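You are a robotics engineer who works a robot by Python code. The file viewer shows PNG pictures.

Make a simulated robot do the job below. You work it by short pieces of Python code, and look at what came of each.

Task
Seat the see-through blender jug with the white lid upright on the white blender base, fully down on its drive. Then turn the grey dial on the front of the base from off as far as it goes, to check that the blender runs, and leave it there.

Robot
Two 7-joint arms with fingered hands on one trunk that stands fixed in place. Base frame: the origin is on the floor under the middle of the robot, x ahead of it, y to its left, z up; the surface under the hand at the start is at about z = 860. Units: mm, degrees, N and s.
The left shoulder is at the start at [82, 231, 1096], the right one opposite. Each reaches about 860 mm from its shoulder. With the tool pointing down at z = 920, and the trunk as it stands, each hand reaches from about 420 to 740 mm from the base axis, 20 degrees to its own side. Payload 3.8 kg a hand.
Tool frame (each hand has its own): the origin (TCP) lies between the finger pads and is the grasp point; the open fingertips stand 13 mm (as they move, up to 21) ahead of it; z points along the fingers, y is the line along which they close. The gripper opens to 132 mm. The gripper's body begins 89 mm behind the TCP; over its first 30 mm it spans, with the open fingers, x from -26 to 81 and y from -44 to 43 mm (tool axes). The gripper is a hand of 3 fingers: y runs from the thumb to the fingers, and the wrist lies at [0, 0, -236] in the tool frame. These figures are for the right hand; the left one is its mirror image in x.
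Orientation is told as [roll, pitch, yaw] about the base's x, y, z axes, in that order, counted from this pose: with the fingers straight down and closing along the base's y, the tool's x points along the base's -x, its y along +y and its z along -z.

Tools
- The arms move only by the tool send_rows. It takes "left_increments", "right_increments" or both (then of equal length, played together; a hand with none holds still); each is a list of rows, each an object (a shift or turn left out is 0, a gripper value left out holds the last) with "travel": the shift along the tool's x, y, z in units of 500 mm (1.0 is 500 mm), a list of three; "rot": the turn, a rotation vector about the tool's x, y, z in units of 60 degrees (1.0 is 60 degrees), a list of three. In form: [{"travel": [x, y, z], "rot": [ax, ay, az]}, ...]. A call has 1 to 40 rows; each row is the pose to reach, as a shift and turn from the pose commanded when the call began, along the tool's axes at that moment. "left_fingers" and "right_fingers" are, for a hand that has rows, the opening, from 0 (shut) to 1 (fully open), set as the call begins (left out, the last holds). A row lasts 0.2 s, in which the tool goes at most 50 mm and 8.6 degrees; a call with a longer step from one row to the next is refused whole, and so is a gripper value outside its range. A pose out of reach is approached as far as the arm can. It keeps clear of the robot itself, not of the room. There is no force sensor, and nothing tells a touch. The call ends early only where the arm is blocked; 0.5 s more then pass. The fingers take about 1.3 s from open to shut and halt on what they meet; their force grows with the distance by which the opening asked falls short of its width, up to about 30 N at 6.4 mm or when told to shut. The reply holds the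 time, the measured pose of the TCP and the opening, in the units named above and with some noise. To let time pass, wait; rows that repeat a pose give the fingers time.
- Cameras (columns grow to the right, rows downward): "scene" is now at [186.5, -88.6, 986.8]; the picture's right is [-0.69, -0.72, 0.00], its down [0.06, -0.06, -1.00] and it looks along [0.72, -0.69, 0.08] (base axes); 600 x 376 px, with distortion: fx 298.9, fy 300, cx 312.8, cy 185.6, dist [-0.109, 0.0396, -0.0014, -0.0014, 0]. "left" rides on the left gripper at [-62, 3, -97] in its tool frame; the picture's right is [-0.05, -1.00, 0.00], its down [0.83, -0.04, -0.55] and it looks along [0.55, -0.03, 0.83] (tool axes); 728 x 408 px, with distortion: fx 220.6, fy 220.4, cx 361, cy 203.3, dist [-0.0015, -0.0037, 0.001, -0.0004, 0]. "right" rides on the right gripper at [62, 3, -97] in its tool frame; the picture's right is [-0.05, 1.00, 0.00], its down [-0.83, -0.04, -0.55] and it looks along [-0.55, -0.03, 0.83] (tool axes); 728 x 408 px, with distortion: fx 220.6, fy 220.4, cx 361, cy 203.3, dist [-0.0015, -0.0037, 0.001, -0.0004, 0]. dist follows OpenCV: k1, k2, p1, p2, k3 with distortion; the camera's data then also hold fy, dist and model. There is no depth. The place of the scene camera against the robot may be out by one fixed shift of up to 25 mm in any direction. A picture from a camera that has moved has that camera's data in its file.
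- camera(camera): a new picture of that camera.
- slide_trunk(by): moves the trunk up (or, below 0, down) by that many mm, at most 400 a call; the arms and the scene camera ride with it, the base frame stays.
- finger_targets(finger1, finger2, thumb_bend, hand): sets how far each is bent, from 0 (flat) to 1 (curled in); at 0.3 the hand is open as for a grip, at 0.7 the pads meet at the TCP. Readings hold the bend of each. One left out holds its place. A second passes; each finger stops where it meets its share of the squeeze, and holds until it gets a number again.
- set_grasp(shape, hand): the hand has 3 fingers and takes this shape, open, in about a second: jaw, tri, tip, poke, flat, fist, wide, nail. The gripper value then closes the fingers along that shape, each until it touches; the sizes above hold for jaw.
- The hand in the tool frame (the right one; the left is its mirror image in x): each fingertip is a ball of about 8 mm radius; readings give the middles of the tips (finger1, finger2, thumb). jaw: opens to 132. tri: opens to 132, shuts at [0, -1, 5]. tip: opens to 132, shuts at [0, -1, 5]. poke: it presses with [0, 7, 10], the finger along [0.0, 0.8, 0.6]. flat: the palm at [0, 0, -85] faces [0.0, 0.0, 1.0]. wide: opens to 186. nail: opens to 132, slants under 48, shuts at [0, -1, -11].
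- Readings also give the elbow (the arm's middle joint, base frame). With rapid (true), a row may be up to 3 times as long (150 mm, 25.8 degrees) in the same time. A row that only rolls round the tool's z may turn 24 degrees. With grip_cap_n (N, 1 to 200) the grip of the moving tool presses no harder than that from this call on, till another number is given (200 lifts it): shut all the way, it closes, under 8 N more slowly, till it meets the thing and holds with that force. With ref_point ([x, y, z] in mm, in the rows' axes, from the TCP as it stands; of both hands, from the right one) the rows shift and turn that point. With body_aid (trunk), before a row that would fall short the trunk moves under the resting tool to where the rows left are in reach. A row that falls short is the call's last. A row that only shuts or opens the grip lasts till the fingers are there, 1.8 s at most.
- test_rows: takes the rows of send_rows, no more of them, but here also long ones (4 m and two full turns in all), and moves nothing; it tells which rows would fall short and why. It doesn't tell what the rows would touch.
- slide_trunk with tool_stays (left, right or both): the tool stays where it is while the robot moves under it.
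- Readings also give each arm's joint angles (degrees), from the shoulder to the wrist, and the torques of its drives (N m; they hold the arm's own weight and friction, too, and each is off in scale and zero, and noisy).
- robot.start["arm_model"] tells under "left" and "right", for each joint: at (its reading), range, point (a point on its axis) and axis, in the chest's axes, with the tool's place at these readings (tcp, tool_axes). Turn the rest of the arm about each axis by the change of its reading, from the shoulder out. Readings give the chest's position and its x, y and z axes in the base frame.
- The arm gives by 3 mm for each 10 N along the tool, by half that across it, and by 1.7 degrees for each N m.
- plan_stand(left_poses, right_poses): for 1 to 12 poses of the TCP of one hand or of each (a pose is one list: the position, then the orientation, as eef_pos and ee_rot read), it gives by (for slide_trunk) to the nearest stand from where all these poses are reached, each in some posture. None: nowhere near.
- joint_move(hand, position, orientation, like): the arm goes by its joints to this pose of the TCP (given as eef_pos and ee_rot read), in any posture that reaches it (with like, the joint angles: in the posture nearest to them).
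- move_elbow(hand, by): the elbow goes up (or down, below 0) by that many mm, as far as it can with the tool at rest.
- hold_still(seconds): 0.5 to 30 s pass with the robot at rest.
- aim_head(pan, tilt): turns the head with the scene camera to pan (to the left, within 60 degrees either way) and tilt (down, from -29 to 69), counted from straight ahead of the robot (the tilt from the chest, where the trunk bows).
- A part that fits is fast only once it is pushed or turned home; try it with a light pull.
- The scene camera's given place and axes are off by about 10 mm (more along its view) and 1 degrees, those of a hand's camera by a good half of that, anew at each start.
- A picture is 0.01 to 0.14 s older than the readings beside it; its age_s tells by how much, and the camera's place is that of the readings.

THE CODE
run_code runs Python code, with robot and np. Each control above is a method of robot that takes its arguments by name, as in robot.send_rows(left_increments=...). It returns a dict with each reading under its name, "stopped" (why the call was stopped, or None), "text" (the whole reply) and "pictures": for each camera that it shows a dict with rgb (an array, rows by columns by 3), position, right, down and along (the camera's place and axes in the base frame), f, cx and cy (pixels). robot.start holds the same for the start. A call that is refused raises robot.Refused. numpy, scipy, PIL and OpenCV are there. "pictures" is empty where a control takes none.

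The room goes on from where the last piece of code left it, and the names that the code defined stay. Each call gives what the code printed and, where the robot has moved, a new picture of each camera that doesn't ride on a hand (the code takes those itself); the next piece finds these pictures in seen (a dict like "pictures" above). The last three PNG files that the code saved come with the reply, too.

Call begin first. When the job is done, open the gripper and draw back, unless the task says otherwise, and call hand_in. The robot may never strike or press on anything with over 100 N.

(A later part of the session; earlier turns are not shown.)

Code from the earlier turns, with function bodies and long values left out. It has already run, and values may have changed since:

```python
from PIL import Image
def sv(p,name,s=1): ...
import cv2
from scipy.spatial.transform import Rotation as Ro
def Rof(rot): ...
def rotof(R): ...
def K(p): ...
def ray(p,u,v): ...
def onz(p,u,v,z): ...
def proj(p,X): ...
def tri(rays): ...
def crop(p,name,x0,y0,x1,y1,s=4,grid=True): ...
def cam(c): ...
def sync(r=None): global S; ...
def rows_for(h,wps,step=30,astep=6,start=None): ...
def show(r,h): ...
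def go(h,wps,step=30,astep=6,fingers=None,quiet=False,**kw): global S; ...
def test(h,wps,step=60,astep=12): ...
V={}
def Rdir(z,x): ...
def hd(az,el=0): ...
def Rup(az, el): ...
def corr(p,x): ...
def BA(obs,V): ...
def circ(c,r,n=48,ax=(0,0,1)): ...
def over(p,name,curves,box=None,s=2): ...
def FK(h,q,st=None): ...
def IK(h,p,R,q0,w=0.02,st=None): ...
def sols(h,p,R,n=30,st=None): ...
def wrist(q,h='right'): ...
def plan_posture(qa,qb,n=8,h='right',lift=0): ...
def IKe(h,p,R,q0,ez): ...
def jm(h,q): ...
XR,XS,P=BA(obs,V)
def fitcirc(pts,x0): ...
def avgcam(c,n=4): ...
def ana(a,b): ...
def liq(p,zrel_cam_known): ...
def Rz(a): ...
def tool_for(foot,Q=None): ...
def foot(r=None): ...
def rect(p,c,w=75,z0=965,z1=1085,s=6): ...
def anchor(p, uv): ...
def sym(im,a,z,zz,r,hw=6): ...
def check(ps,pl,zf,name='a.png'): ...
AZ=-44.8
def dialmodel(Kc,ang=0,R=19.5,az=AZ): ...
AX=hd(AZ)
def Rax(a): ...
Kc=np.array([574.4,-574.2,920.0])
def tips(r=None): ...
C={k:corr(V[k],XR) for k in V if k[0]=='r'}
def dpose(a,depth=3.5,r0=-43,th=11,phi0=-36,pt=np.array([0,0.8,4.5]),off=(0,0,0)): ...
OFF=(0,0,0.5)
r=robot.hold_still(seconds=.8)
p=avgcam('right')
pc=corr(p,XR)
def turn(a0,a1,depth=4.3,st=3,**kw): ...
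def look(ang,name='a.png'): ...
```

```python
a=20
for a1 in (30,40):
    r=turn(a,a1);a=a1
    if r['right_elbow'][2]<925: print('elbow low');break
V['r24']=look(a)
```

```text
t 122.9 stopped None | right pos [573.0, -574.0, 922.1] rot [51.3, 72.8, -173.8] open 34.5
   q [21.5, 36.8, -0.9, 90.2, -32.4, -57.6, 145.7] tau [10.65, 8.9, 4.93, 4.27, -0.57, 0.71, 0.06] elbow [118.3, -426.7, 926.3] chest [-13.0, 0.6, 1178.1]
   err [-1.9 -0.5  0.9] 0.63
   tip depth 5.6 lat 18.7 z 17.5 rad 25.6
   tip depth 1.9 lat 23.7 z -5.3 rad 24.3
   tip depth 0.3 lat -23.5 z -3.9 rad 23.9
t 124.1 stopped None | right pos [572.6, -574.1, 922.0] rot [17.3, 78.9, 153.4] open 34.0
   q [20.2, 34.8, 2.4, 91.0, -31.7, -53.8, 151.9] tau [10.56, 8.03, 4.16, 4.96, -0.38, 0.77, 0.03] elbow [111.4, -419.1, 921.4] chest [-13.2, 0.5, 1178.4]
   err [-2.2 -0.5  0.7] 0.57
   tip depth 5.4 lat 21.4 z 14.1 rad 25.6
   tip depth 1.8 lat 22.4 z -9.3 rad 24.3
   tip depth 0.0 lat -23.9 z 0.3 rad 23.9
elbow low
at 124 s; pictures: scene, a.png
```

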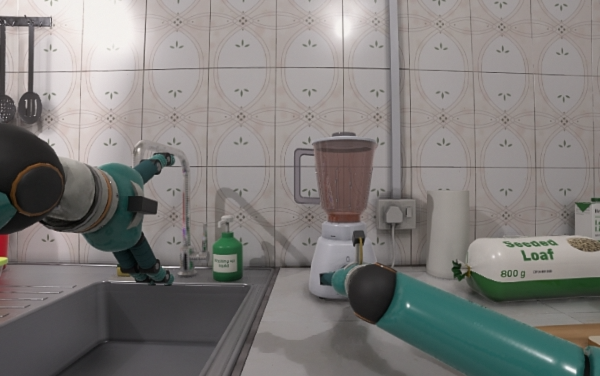

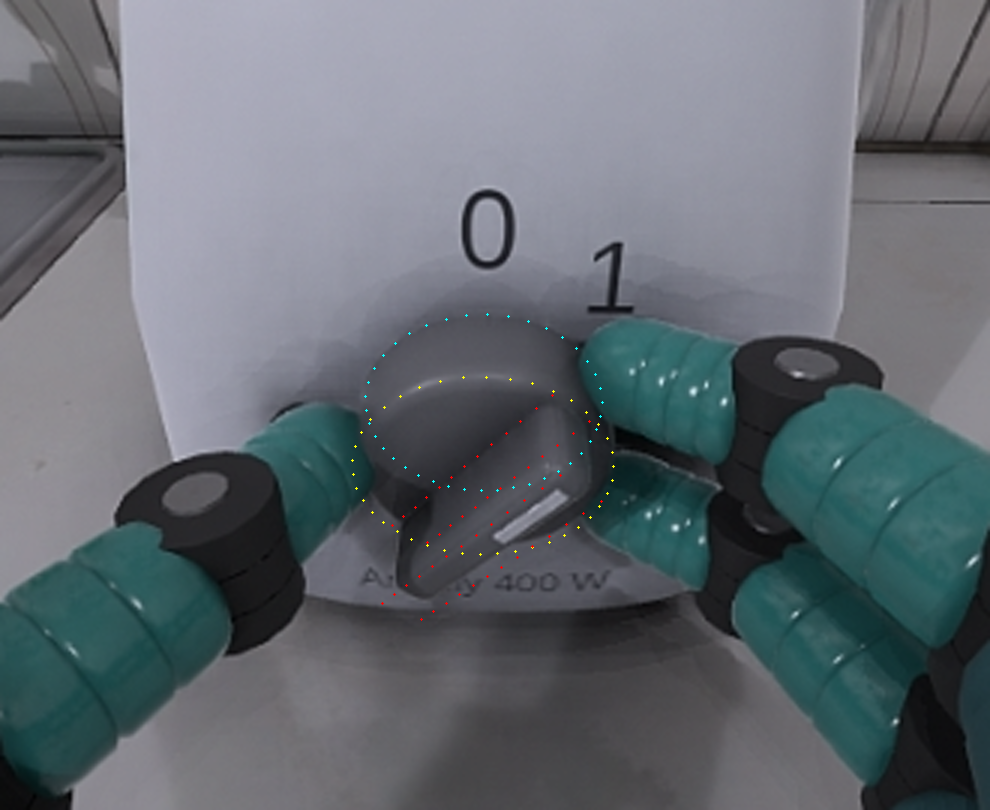

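```python
go('right',[dpose(40,4.3,off=OFF)],fingers=0.40)
r=robot.hold_still(seconds=.5);S=r;print(r['right_opening'])
go('right',[dpose(40,-3,off=OFF)],step=4)
turn(40,-2,depth=-3,st=5)
go('right',[dpose(-2,4.0,off=OFF)],step=3);tips()
V['r25']=look(40)
V['s13']=avgcam('scene');crop(V['s13'],'b.png',285,120,405,310,5)
```

```text
t 125.6 stopped None | right pos [575.9, -576.5, 921.3] rot [17.0, 78.9, 153.1] open 54.4
   q [20.5, 34.8, 2.4, 90.5, -31.7, -53.5, 152.1] tau [9.31, 8.93, 3.53, 5.84, -0.56, 0.39, -0.02] elbow [113.4, -421.2, 924.4] chest [-12.6, 0.1, 1178.4]
   err [ 1.1 -2.9 -0. ] 0.52
54.2
t 127.1 stopped None | right pos [568.8, -569.0, 919.7] rot [17.2, 78.7, 153.4] open 53.7
   q [19.5, 34.3, 2.4, 92.3, -32.0, -54.3, 151.8] tau [9.43, 7.97, 4.21, 5.22, -0.61, 0.46, 0.06] elbow [110.8, -416.5, 921.4] chest [-12.6, 0.1, 1178.4]
   err [-0.8 -0.6 -1.6] 0.48
t 129.3 stopped None | right pos [571.3, -569.3, 918.8] rot [78.3, 43.7, -149.7] open 53.4
   q [24.3, 40.1, -9.7, 87.7, -36.2, -66.2, 123.5] tau [9.77, 9.0, 4.91, 4.7, -0.68, 0.22, 0.01] elbow [132.4, -435.7, 941.1] chest [-12.5, 0.1, 1178.4]
   err [ 1.4 -1.1 -1.8] 0.3
   tip depth 2.1 lat 15.9 z 31.7 rad 35.4
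   tip depth -2.7 lat 31.7 z 14.0 rad 34.6
   tip depth -2.5 lat -25.8 z -27.0 rad 37.3
t 130.3 stopped None | right pos [574.4, -572.7, 919.6] rot [77.8, 43.7, -149.9] open 53.0
   q [24.9, 41.1, -10.4, 87.1, -34.9, -66.1, 124.0] tau [11.26, 10.41, 5.87, 4.12, -0.78, 0.21, 0.0] elbow [132.5, -437.5, 945.7] chest [-12.6, 0.5, 1178.1]
   err [-0.5  0.4 -1. ] 0.31
   tip depth 6.9 lat 16.2 z 32.4 rad 36.2
   tip depth 2.1 lat 31.9 z 14.7 rad 35.2
   tip depth 1.2 lat -25.6 z -25.6 rad 36.2
at 130 s; pictures: scene, a.png, b.png
```

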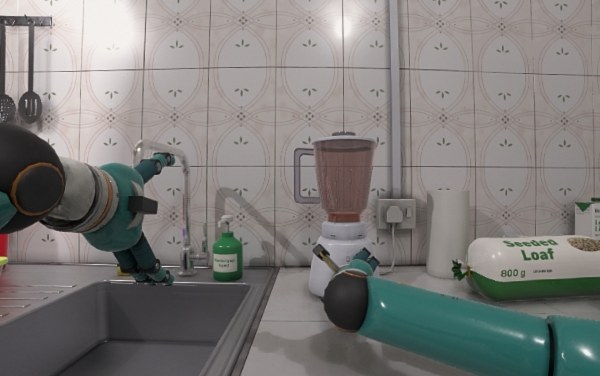

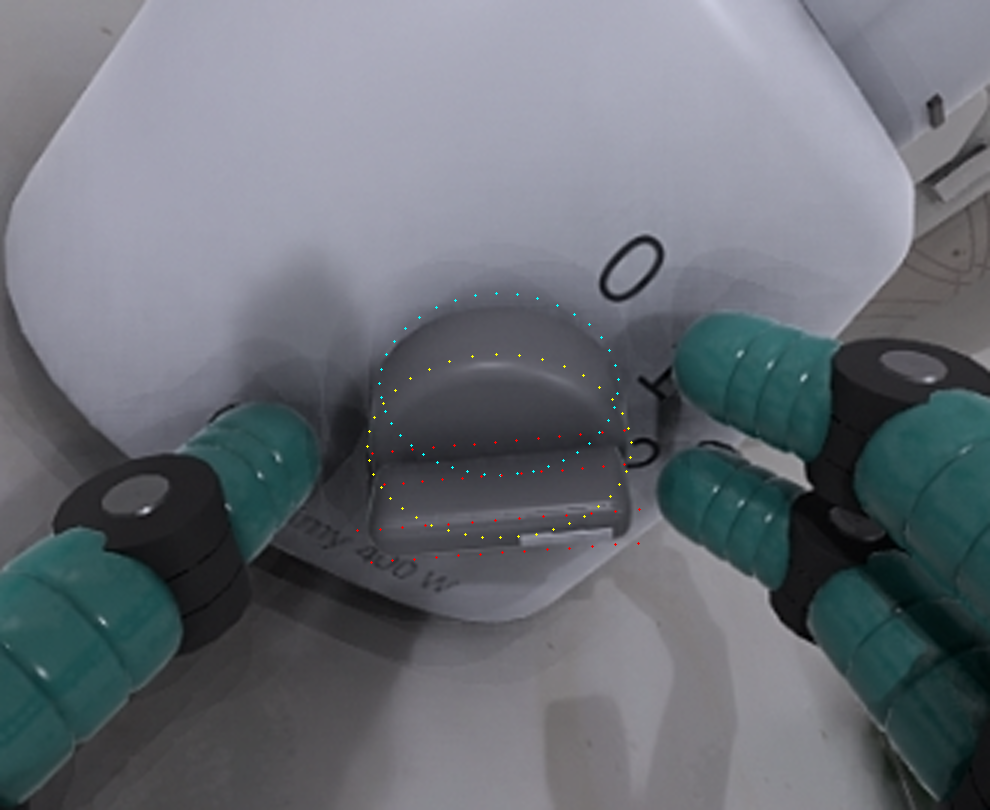

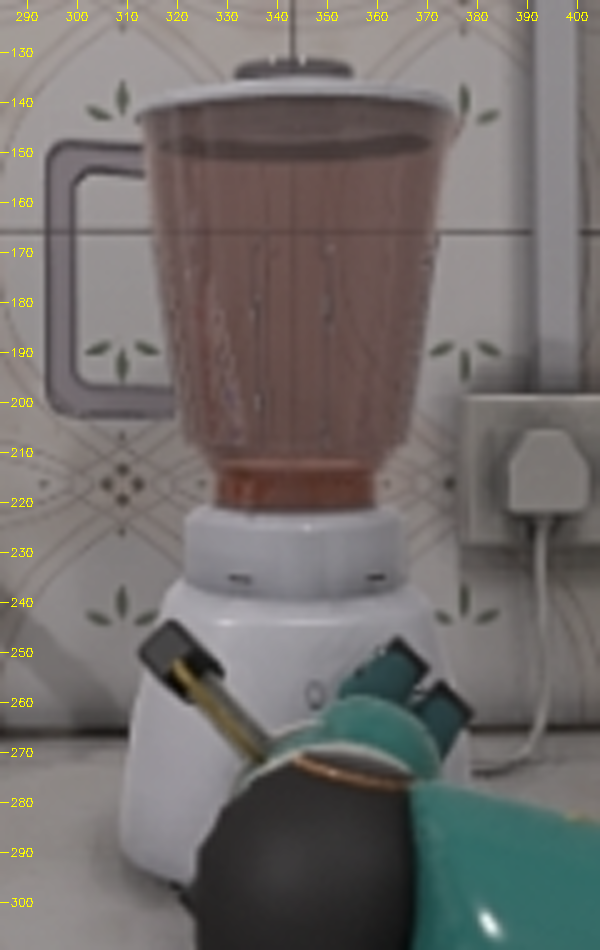

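```python
go('right',[dpose(-2,4.3,off=OFF)],fingers=0.0,grip_cap_n=15)
r=robot.hold_still(seconds=.8);S=r;show(r,'right');tips()
V['r26']=look(40,'b.png')
turn(-2,20);turn(20,34)
V['r27']=look(77)
```

```text
t 131.7 stopped None | right pos [575.8, -569.2, 918.8] rot [77.3, 43.8, -149.8] open 36.8
   q [24.7, 41.1, -10.4, 87.5, -34.4, -65.9, 123.8] tau [10.56, 12.44, 7.95, 3.16, -1.76, -0.33, 0.01] elbow [134.0, -439.9, 946.7] chest [-12.5, 1.0, 1178.1]
   err [ 0.7  4.1 -1.8] 0.84
t 132.5 stopped None | right pos [575.9, -569.1, 919.0] rot [77.4, 44.0, -149.7] open 34.0
   q [24.7, 41.1, -10.4, 87.5, -34.4, -65.9, 123.9] tau [11.15, 12.49, 8.13, 2.19, -1.82, -0.47, 0.08] elbow [134.0, -439.9, 946.7] chest [-12.5, 1.0, 1178.1]
   tip depth 7.1 lat 7.2 z 25.7 rad 26.7
   tip depth 1.6 lat 23.2 z 8.7 rad 24.8
   tip depth 1.6 lat -22.5 z -20.2 rad 30.2
t 134.5 stopped None | right pos [575.0, -571.0, 919.4] rot [65.1, 64.3, -160.6] open 31.1
   q [22.6, 37.0, -2.8, 89.3, -33.7, -59.9, 137.7] tau [9.36, 11.0, 7.72, 4.04, -1.4, -0.28, 0.04] elbow [124.2, -423.4, 932.0] chest [-12.0, 0.9, 1179.1]
   err [ 0.   2.4 -1.6] 0.3
   tip depth 6.4 lat 15.5 z 18.6 rad 24.2
   tip depth 1.6 lat 25.0 z -2.6 rad 25.1
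   tip depth 2.0 lat -21.5 z -9.3 rad 23.4
t 135.7 stopped None | right pos [575.6, -570.9, 919.9] rot [40.9, 75.9, 176.7] open 31.1
   q [21.0, 35.1, 1.2, 90.7, -32.3, -55.4, 147.2] tau [10.15, 10.98, 7.4, 4.14, -1.34, -0.24, 0.12] elbow [114.7, -418.2, 925.2] chest [-11.8, 0.9, 1178.9]
   err [ 0.7  2.6 -1.3] 0.51
   tip depth 6.7 lat 19.1 z 14.1 rad 23.8
   tip depth 2.0 lat 22.8 z -8.3 rad 24.2
   tip depth 2.4 lat -23.5 z -4.0 rad 23.9
at 136 s; pictures: scene, b.png, a.png
```

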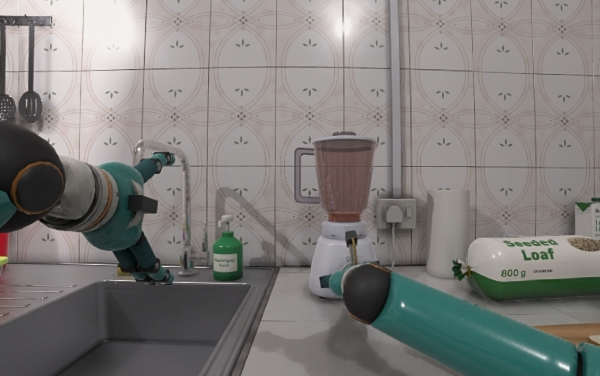

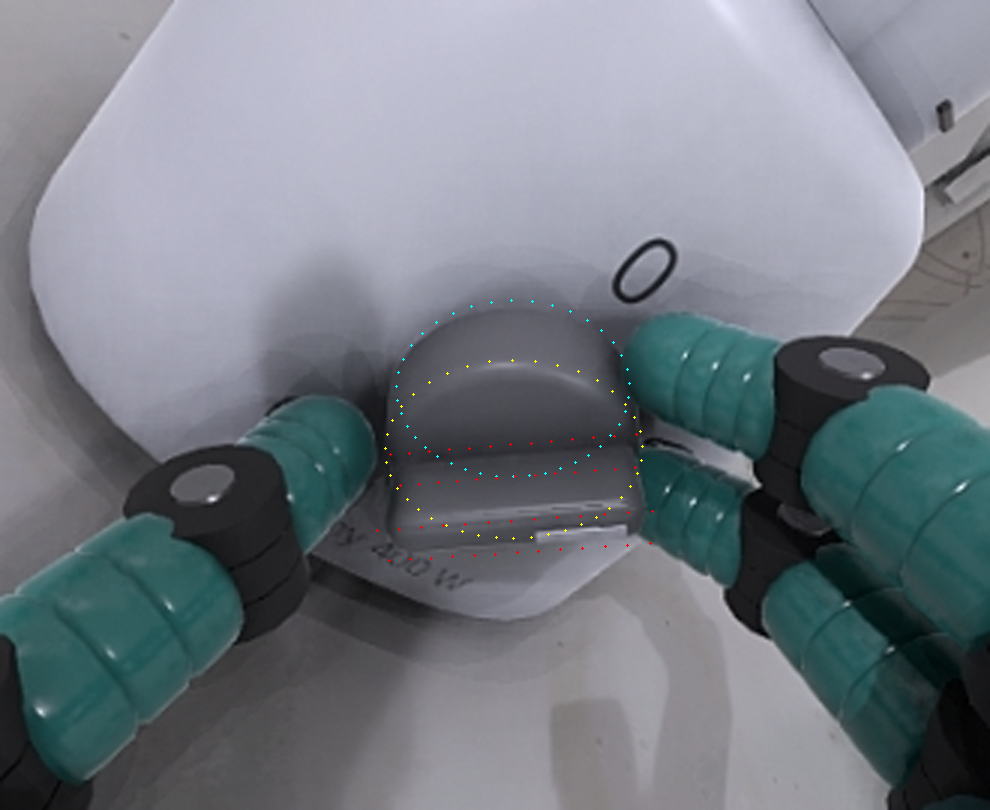

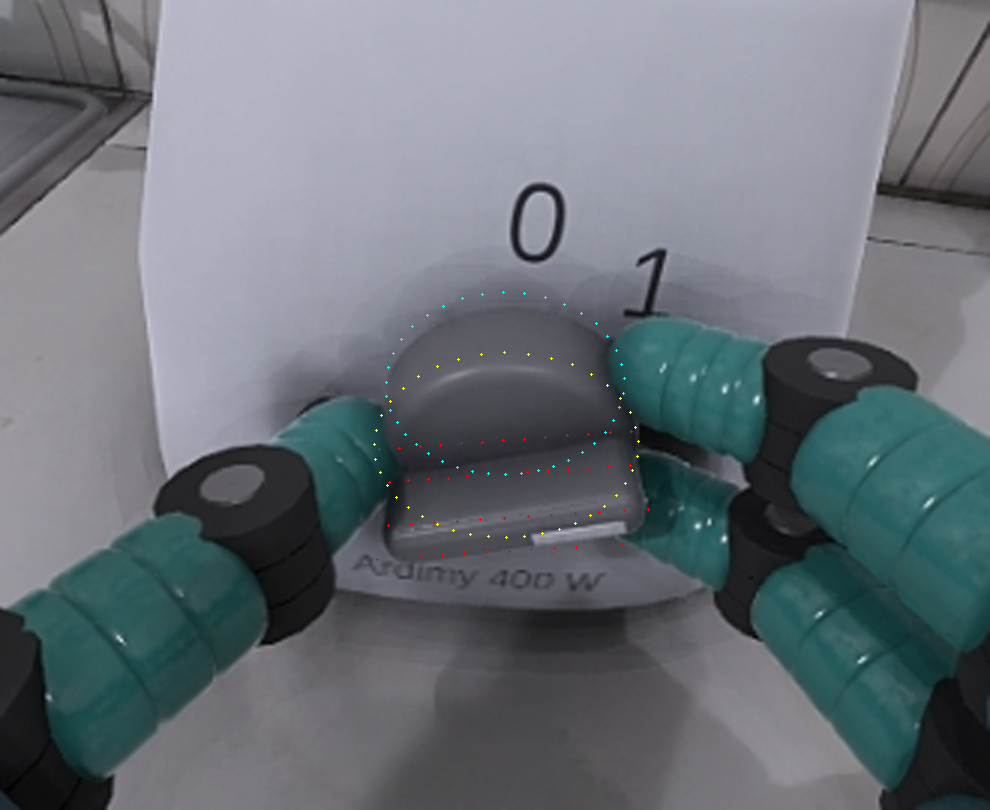

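```python
go('right',[dpose(34,4.3,off=OFF)],fingers=0.40)
r=robot.hold_still(seconds=.5);S=r;print(r['right_opening'])
go('right',[dpose(34,-3,off=OFF)],step=4)
turn(34,0,depth=-3,st=5)
go('right',[dpose(0,4.0,off=OFF)],step=3);tips()
V['r28']=look(76,'b.png')
go('right',[dpose(0,4.0,off=OFF)],fingers=0.0,grip_cap_n=15)
r=robot.hold_still(seconds=1.0);S=r;show(r,'right');tips()
V['r29']=look(76)
```

```text
t 137.2 stopped None | right pos [575.4, -574.6, 921.5] rot [41.0, 75.9, 176.5] open 53.7
   q [21.1, 35.2, 1.5, 90.4, -32.4, -55.2, 147.3] tau [9.23, 7.99, 4.03, 5.68, -0.55, 0.33, -0.01] elbow [116.5, -420.9, 923.4] chest [-10.4, -1.4, 1178.4]
   err [ 0.5 -1.1  0.3] 0.52
52.8
t 138.6 stopped None | right pos [571.5, -570.0, 920.3] rot [40.8, 75.9, 176.4] open 52.8
   q [20.3, 34.8, 1.5, 91.8, -32.7, -56.0, 147.1] tau [9.07, 8.1, 4.45, 5.72, -0.67, 0.34, -0.04] elbow [111.5, -418.7, 921.1] chest [-10.4, -1.4, 1178.4]
   err [ 1.8 -1.6 -0.9] 0.46
t 140.5 stopped None | right pos [572.3, -570.3, 920.3] rot [77.4, 45.5, -150.5] open 52.8
   q [24.1, 40.2, -9.3, 88.3, -35.4, -66.3, 124.6] tau [9.87, 8.56, 5.08, 5.37, -0.67, 0.07, -0.02] elbow [130.3, -436.5, 942.6] chest [-10.9, -1.4, 1178.8]
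   err [ 2.4 -2.1 -0.4] 0.31
   tip depth 4.8 lat 16.2 z 31.3 rad 35.3
   tip depth -0.8 lat 33.3 z 14.9 rad 36.5
   tip depth -1.2 lat -27.1 z -25.9 rad 37.5
t 141.3 stopped None | right pos [573.1, -573.1, 919.3] rot [77.0, 45.6, -150.8] open 52.7
   q [24.5, 40.2, -9.2, 87.3, -35.0, -65.5, 124.6] tau [11.88, 10.56, 6.02, 3.64, -0.92, 0.44, 0.02] elbow [133.0, -435.3, 943.8] chest [-12.6, -0.2, 1178.9]
   err [-1.8  0.  -1.4] 0.25
   tip depth 7.4 lat 17.8 z 30.2 rad 35.1
   tip depth 1.8 lat 34.8 z 13.8 rad 37.4
   tip depth 1.6 lat -24.8 z -25.5 rad 35.5
t 142.6 stopped None | right pos [574.8, -570.7, 919.3] rot [76.7, 45.7, -150.6] open 35.8
   q [24.5, 40.3, -9.2, 87.6, -34.7, -65.4, 124.5] tau [10.93, 10.94, 6.95, 3.07, -1.34, -0.16, -0.04] elbow [133.0, -435.3, 943.8] chest [-12.4, 0.0, 1178.9]
   err [-0.1  2.4 -1.4] 0.49
t 143.6 stopped None | right pos [573.7, -570.5, 918.5] rot [76.6, 45.5, -150.5] open 32.0
   q [24.5, 40.2, -9.2, 87.6, -34.7, -65.4, 124.5] tau [10.8, 12.0, 7.45, 2.99, -1.68, -0.39, 0.07] elbow [132.7, -434.1, 943.7] chest [-12.3, 0.0, 1178.9]
   tip depth 4.5 lat 9.9 z 24.7 rad 26.6
   tip depth -0.4 lat 26.4 z 8.5 rad 27.7
   tip depth 0.9 lat -19.0 z -18.7 rad 26.6
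at 144 s; pictures: scene, b.png, a.png
```

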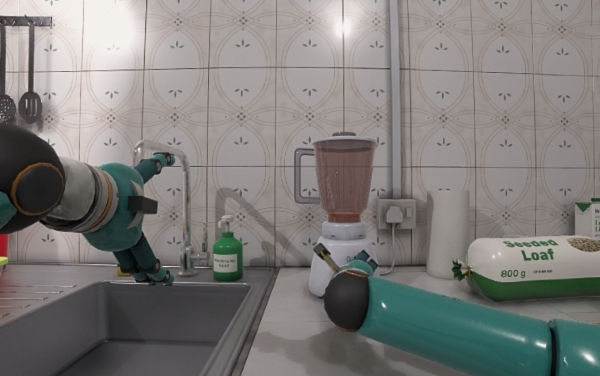

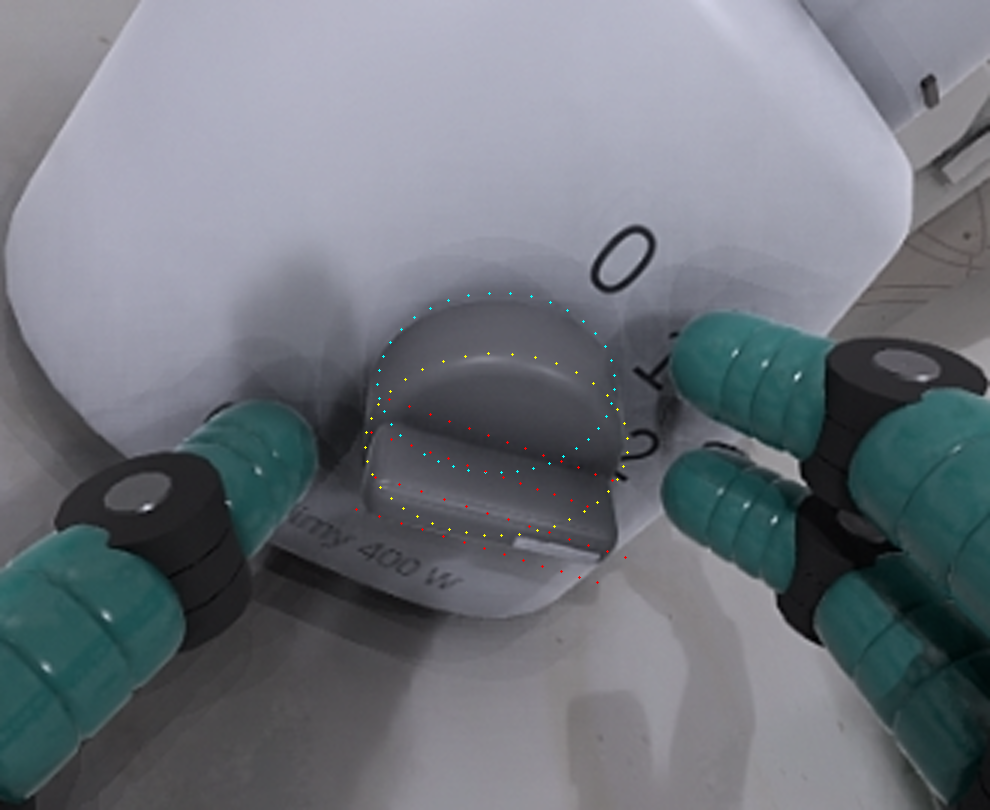

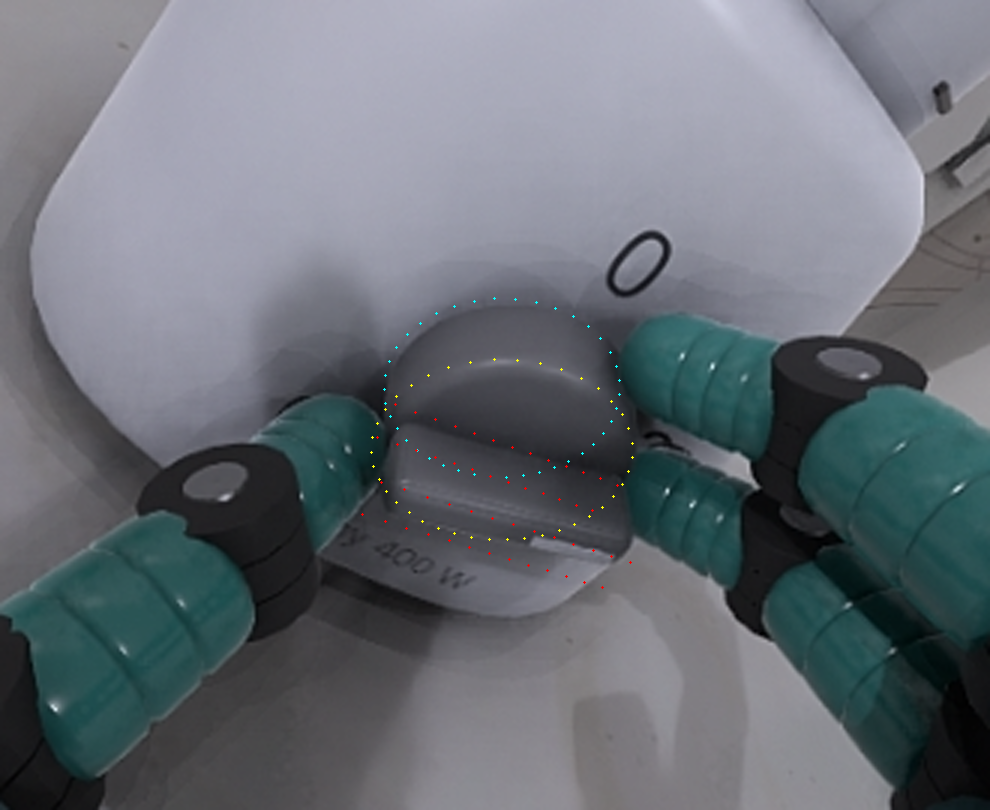

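```python
def dialang(p,guess):
    pc=corr(p,XR);s=8;g=np.arange(-22*s,22*s+1)/s;A,Z=np.meshgrid(g,-g)
    X=(Kc-13*AX)[None,:]+A.reshape(-1,1)*hd(AZ-90)+Z.reshape(-1,1)*np.array([0,0,1.])
    uv=proj(pc,X).reshape(A.shape+(2,)).astype(np.float32)
    im=cv2.remap(p['rgb'],uv[...,0],uv[...,1],cv2.INTER_CUBIC);gr=im.astype(float).mean(2)
    a=np.radians(guess);al=A*np.sin(a)+Z*np.cos(a);ac=A*np.cos(a)-Z*np.sin(a)
    reg=(al>-3)&(al<16)&(np.abs(ac)<3.5)
    th=0.5*(np.median(gr[reg])+np.percentile(gr[reg],97))
    n,lab,st,cen=cv2.connectedComponentsWithStats(((gr>th)&reg).astype(np.uint8));k=1+np.argmax(st[1:,4]);m=lab==k
    P2=np.c_[A[m],Z[m]];w,v=np.linalg.eigh(np.cov(P2.T));d=v[:,1]
    if d@[np.sin(a),np.cos(a)]<0:d=-d
    return round(np.degrees(np.arctan2(d[0],d[1])),1),round(np.degrees(np.arctan2(*P2.mean(0))),1),im
for k,gs in [('r22',0),('r23',18),('r24',38),('r25',40),('r27',74),('r28',72),('r29',72)]: print(k,dialang(V[k],gs)[:2])
a=0;ims=[]
for a1 in (5,10,14):
    r=go('right',[dpose(x,4.0,off=OFF) for x in np.linspace(a,a1,3)[1:]],quiet=True);a=a1
    p=avgcam('right',2);e=dialang(p,min(72+a,82));print(a,e[:2],r['right_joint torques'],r['right_opening'],r['right_elbow']);ims.append(e[2])
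    if r['right_joint torques'][6]>0.35: break
Image.fromarray(np.hstack(ims)).save('b.png')
V['r30']=look(80)
```

```text
r22 (np.float64(0.1), np.float64(13.6))
r23 (np.float64(18.6), np.float64(30.3))
r24 (np.float64(39.2), np.float64(40.9))
r25 (np.float64(39.5), np.float64(55.6))
r27 (np.float64(70.5), np.float64(87.8))
r28 (np.float64(73.5), np.float64(81.2))
r29 (np.float64(81.9), np.float64(75.6))
5 (np.float64(80.7), np.float64(85.1)) [10.81, 11.93, 7.89, 3.72, -1.75, -0.15, 0.11] 31.7 [129.3, -432.1, 941.3]
10 (np.float64(78.5), np.float64(88.1)) [10.29, 11.44, 7.71, 3.64, -1.5, -0.24, 0.04] 31.7 [126.9, -434.0, 937.9]
14 (np.float64(81.6), np.float64(88.2)) [9.93, 11.42, 7.43, 4.05, -1.31, -0.27, 0.18] 31.5 [128.6, -428.8, 934.5]
at 146 s; pictures: scene, b.png, a.png
```

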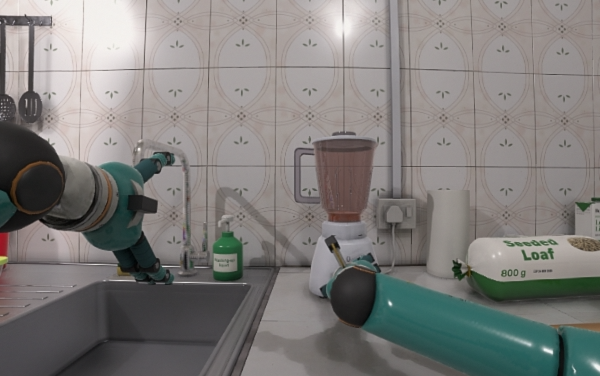

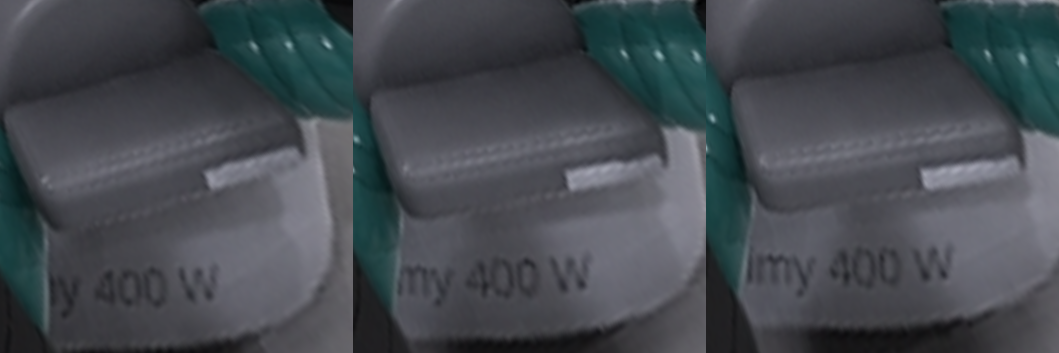

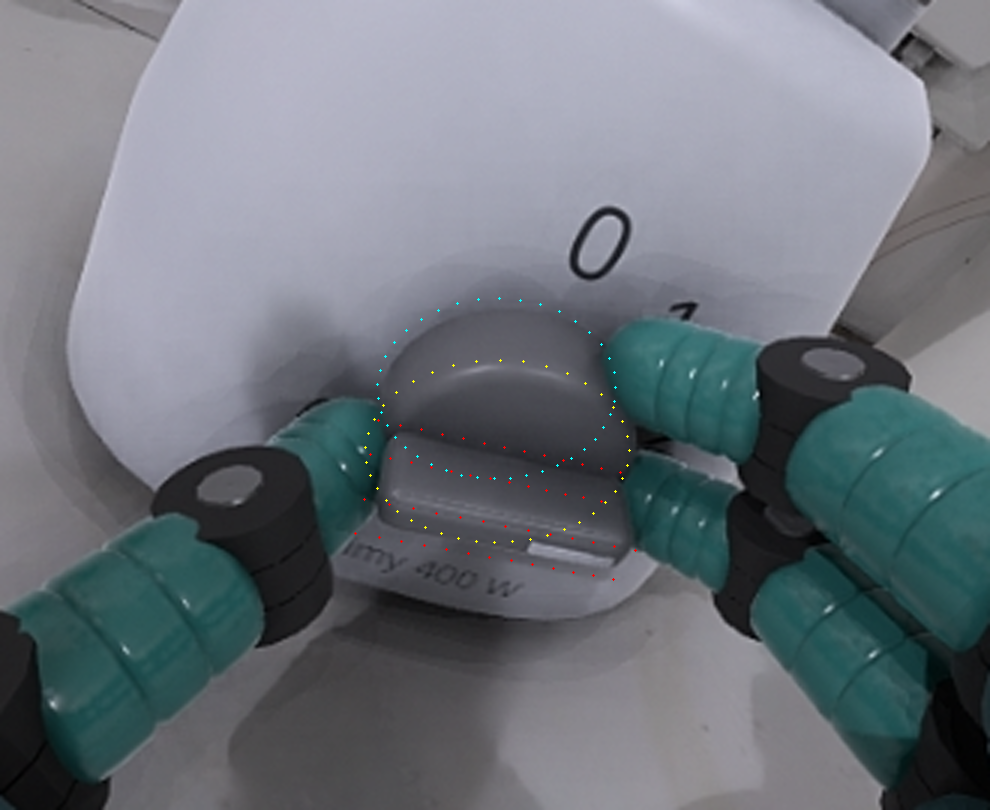

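```python
ims=[ims[-1]]
for a1 in (17,20,23):
    r=go('right',[dpose(x,4.0,off=OFF) for x in np.linspace(a,a1,3)[1:]],quiet=True);a=a1
    r2=robot.hold_still(seconds=.5)
    p=avgcam('right',2);e=dialang(p,86);print(a,e[:2],r['right_joint torques'],r2['right_joint torques'][6],r['right_opening'],r['right_elbow']);ims.append(e[2])
    if (r['right_joint torques'][6]+r2['right_joint torques'][6])/2>0.3: break
Image.fromarray(np.hstack(ims)).save('b.png')
V['r31']=look(82)
```

```text
17 (np.float64(79.6), np.float64(80.5)) [9.02, 10.72, 7.58, 3.56, -0.95, -0.43, 0.35] 0.27 31.5 [125.6, -428.7, 936.2]
at 147 s; pictures: scene, b.png, a.png
```

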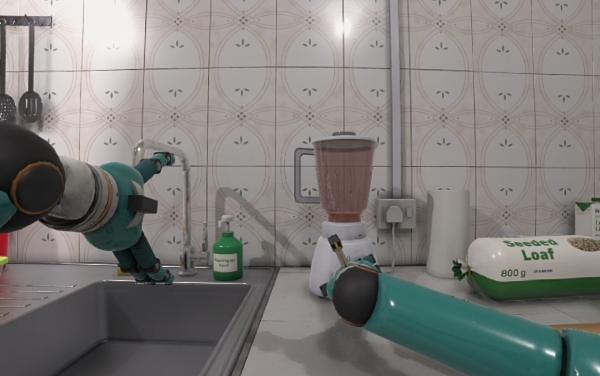

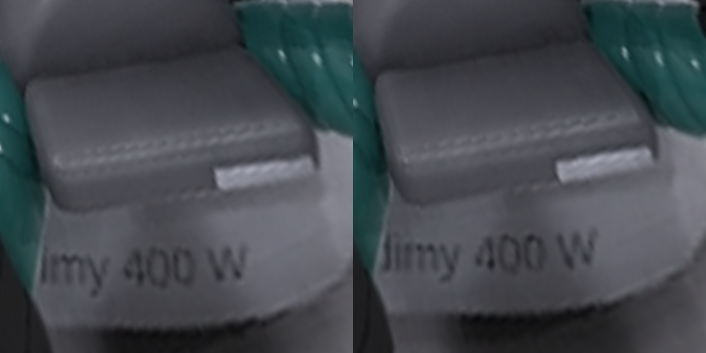

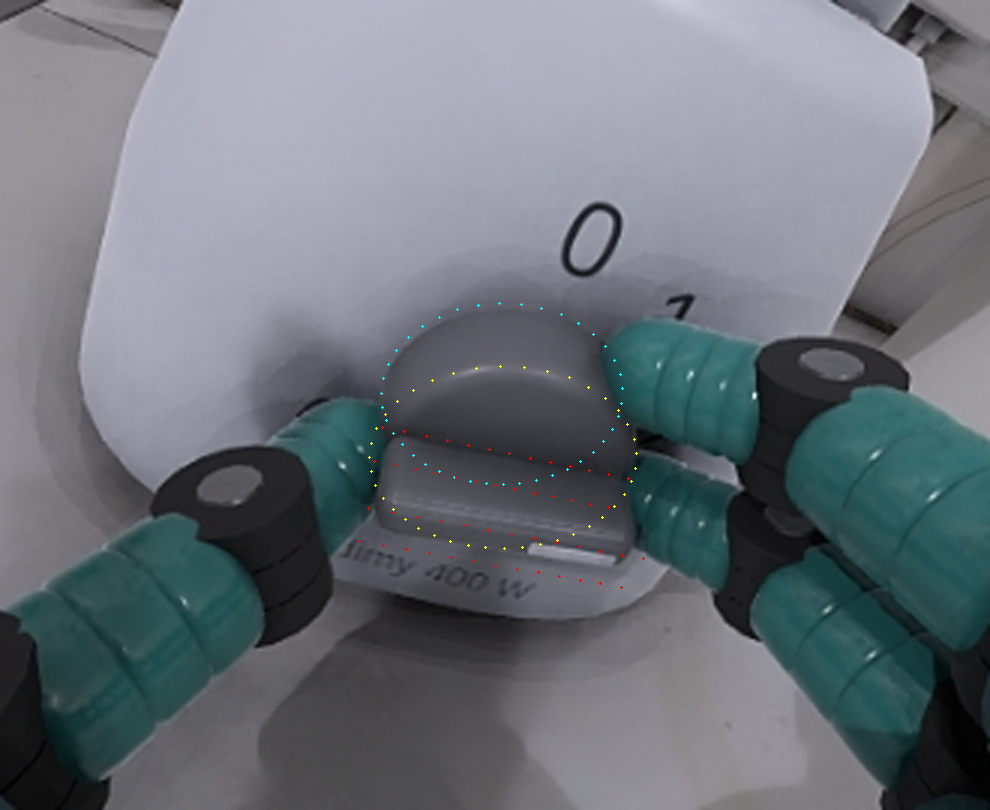

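```python
go('right',[dpose(17,4.0,off=OFF)],fingers=0.42,grip_cap_n=200)
r=robot.hold_still(seconds=.5);S=r;print(r['right_opening'])
go('right',[dpose(17,-25,off=(0,0,3))],step=6)
sync()
go('right',[dpose(17,-50,off=(0,0,50))],step=12)
V['r32']=look(80,'b.png');print(dialang(V['r32'],80)[:2])
go('right',[(np.array([500,-520,1070.]),Rup(-32,-5))],step=20,astep=5,fingers=1.0)
V['r33']=avgcam('right');sv(V['r33'],'a.png',2)
V['s14']=avgcam('scene');crop(V['s14'],'c.png',285,120,405,310,5)
```

```text
t 148.2 stopped None | right pos [575.5, -574.2, 920.5] rot [67.9, 61.5, -158.2] open 56.6
   q [23.0, 38.0, -3.9, 88.9, -33.6, -61.0, 135.8] tau [9.7, 8.54, 4.91, 5.8, -0.67, 0.23, -0.01] elbow [128.0, -428.8, 935.0] chest [-10.1, 0.1, 1178.5]
   err [ 0.7 -1.  -0.5] 0.38
56.1
t 150.5 stopped None | right pos [555.0, -553.5, 922.3] rot [68.0, 61.4, -158.3] open 56.1
   q [19.9, 37.2, -4.5, 95.5, -34.2, -65.1, 134.9] tau [9.86, 8.71, 4.66, 4.89, -0.62, 0.36, -0.02] elbow [109.3, -428.5, 926.9] chest [-10.6, 0.1, 1178.9]
   err [ 0.8 -0.8 -1.2] 0.55
t 152.7 stopped None | right pos [535.8, -536.1, 969.9] rot [67.5, 61.8, -158.5] open 56.1
   q [18.9, 38.4, -2.8, 106.4, -30.3, -72.9, 128.6] tau [9.38, 7.27, 4.45, 4.62, -0.82, 0.35, 0.05] elbow [103.8, -433.6, 929.7] chest [-11.7, 0.9, 1180.1]
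   err [-0.7 -1.  -0.6] 0.04
(np.float64(79.8), np.float64(87.7))
t 154.3 stopped None | right pos [498.5, -521.2, 1071.9] rot [-2.9, 85.4, 145.4] open 132.1
   q [9.3, 41.3, 14.2, 125.6, -10.5, -61.9, 136.6] tau [6.75, 7.91, 4.55, 3.94, -0.54, 0.55, 0.06] elbow [51.3, -458.0, 938.8] chest [-11.5, 0.6, 1177.8]
   err [-1.5 -1.2  1.9] 0.55
at 154 s; pictures: scene, b.png, a.png, c.png
```

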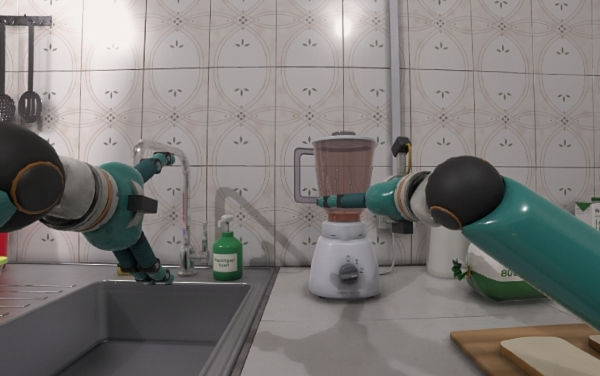

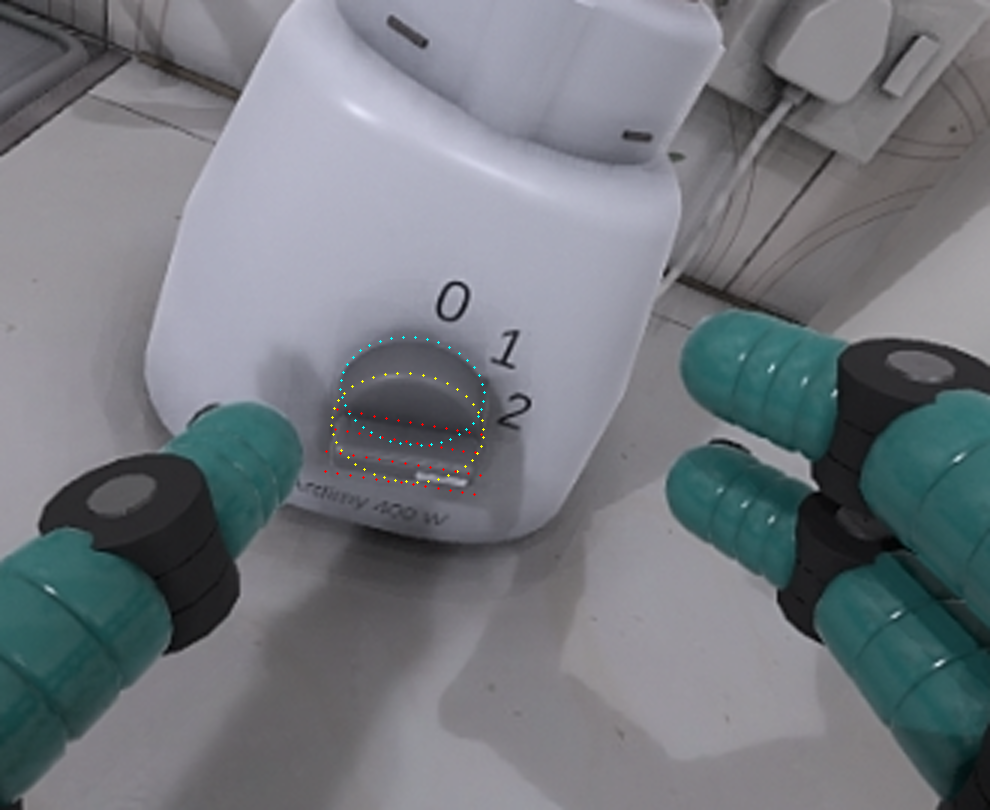

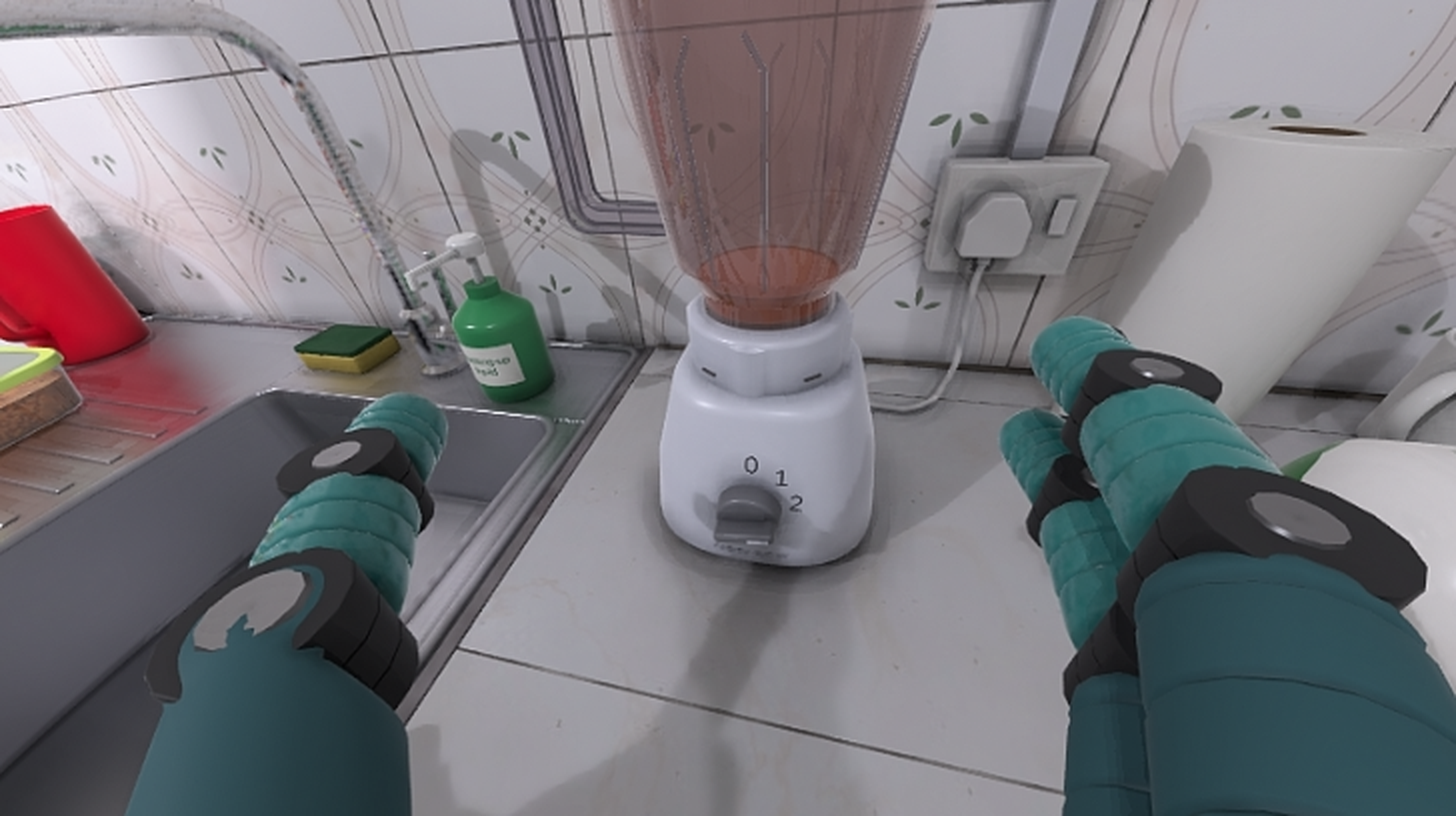

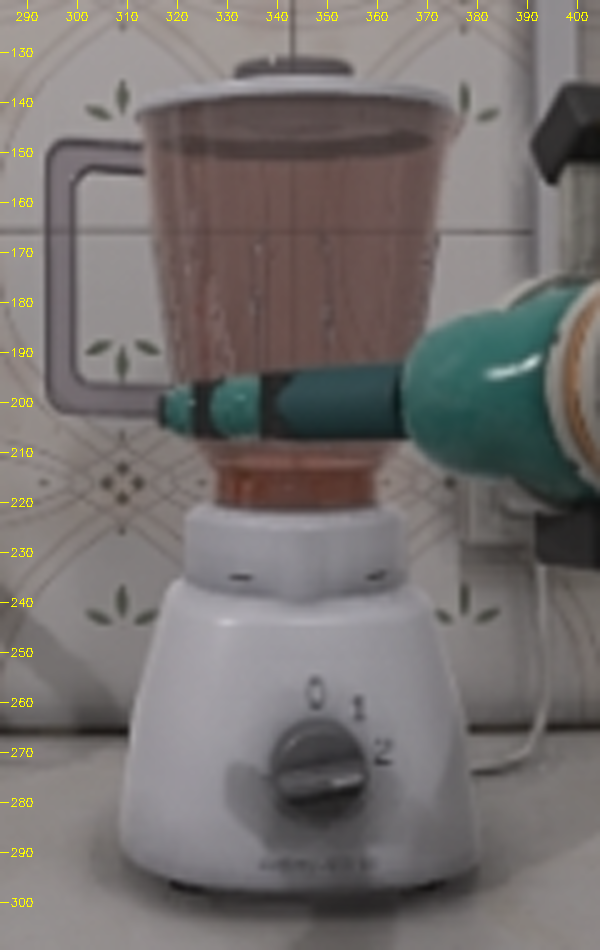

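```python
fr=[]
for i in range(4):
    fr.append(cam('right')['rgb'][90:200,325:445]);robot.hold_still(seconds=.6)
Image.fromarray(cv2.resize(np.hstack(fr),None,fx=3,fy=3,interpolation=cv2.INTER_CUBIC)).save('b.png')
print([round(float(np.abs(fr[i].astype(int)-fr[0]).mean()),2) for i in range(4)])
sync()
tl=[([560,-120,1120],Rdir(hd(-40,-35),hd(-130))),([470,20,1150],Rof([0,-25,10]))]
tr=[(np.array([450,-540,1150.]),Rup(-15,-5))]
test('left',tl);test('right',tr)
go('left',tl,astep=7)
go('right',tr,step=20,astep=4)
r=robot.hold_still(seconds=2)
V['s15']=avgcam('scene');sv(V['s15'],'a.png',2)
sv(ana(V['s15'],V['s2']),'c.png',2)
```

```text
[0.0, 4.35, 12.63, 9.02]
every row is in reach
left fingertips at the last pose, as now bent (base frame): [[467.0, 102.0, 1152.0], [446.0, 98.0, 1142.0], [484.0, -63.0, 1149.0]]
every row is in reach
right fingertips at the last pose, as now bent (base frame): [[437.0, -612.0, 1160.0], [434.0, -611.0, 1136.0], [474.0, -468.0, 1148.0]]
t 160.8 stopped None | left pos [470.0, 20.3, 1147.8] rot [0.2, -25.1, 9.7] open 146.6
   q [107.3, 37.6, -59.0, 100.2, -99.5, 107.1, 2.0] tau [15.69, 3.57, 6.4, -1.7, -0.38, 0.15, 0.05] elbow [338.5, 288.2, 1282.1] chest [-11.7, 0.6, 1178.1]
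   err [ 0.   0.3 -2.2] 0.3
t 162.2 stopped None | right pos [451.0, -539.3, 1147.4] rot [0.0, 84.9, 164.9] open 132.1
   q [-10.1, 58.6, 37.4, 128.9, 28.5, -46.3, 129.3] tau [3.34, 10.34, 6.28, 2.7, -0.34, 0.65, 0.04] elbow [-38.1, -526.8, 1029.0] chest [-12.2, 0.7, 1179.0]
   err [ 1.   0.7 -2.6] 0.14
at 164 s; pictures: scene, b.png, a.png, c.png
```

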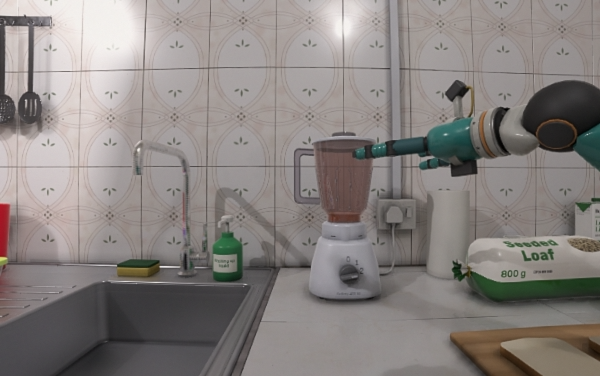

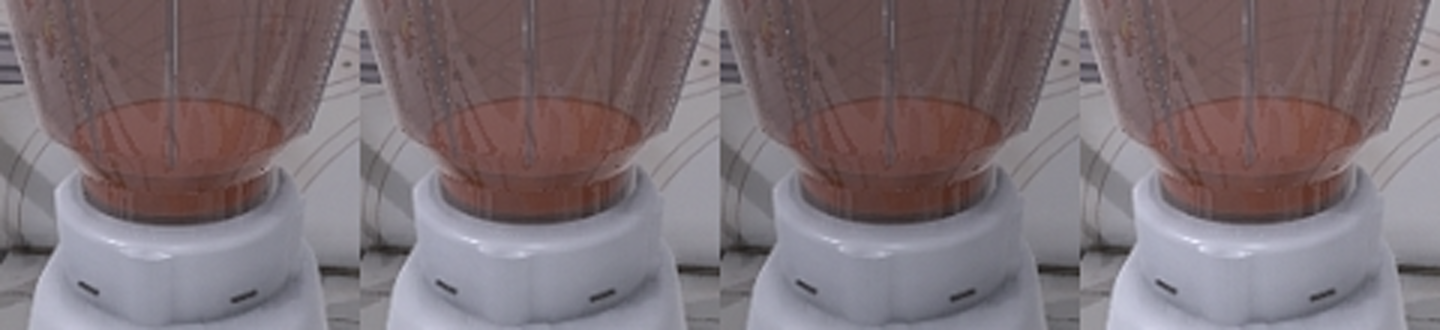

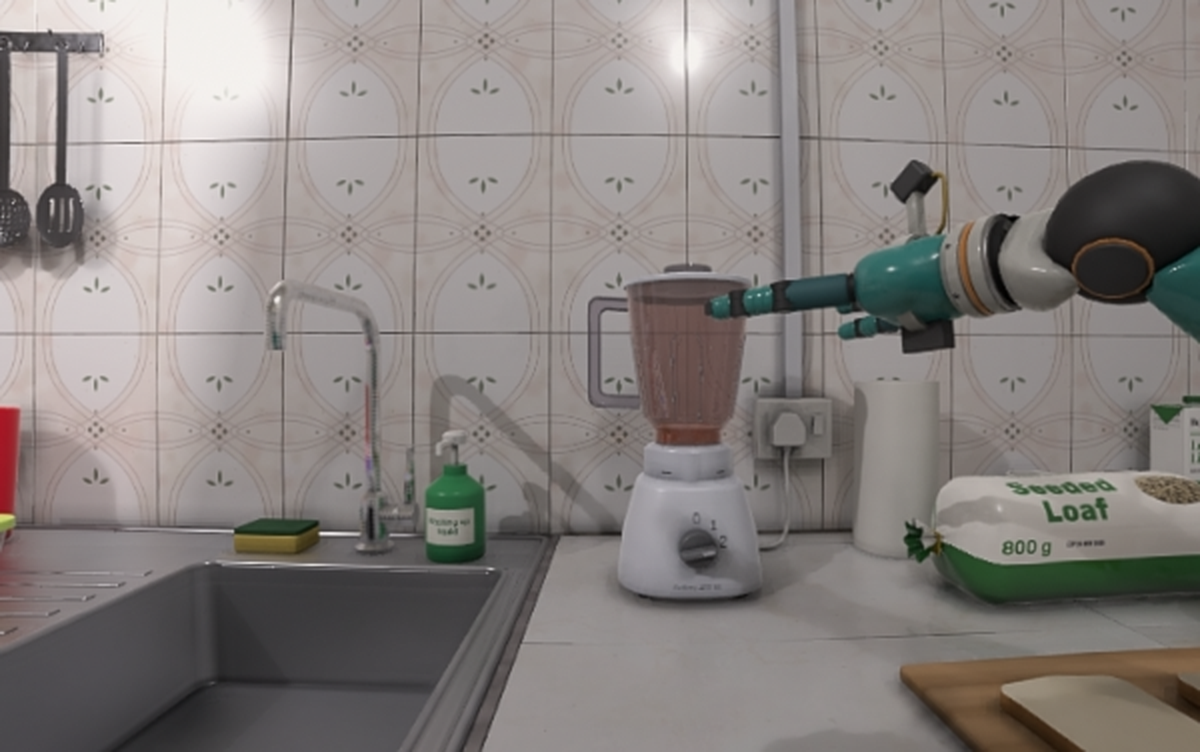

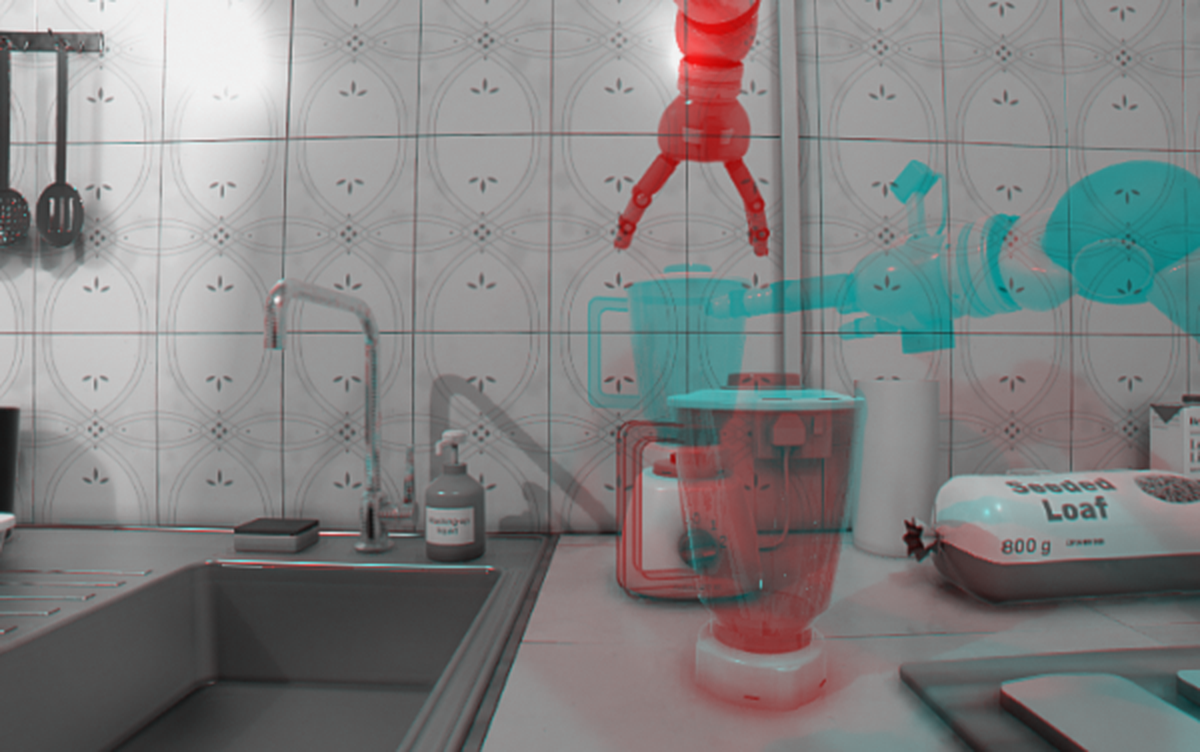

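Request:
hand_in()

```text
Handed in.
```

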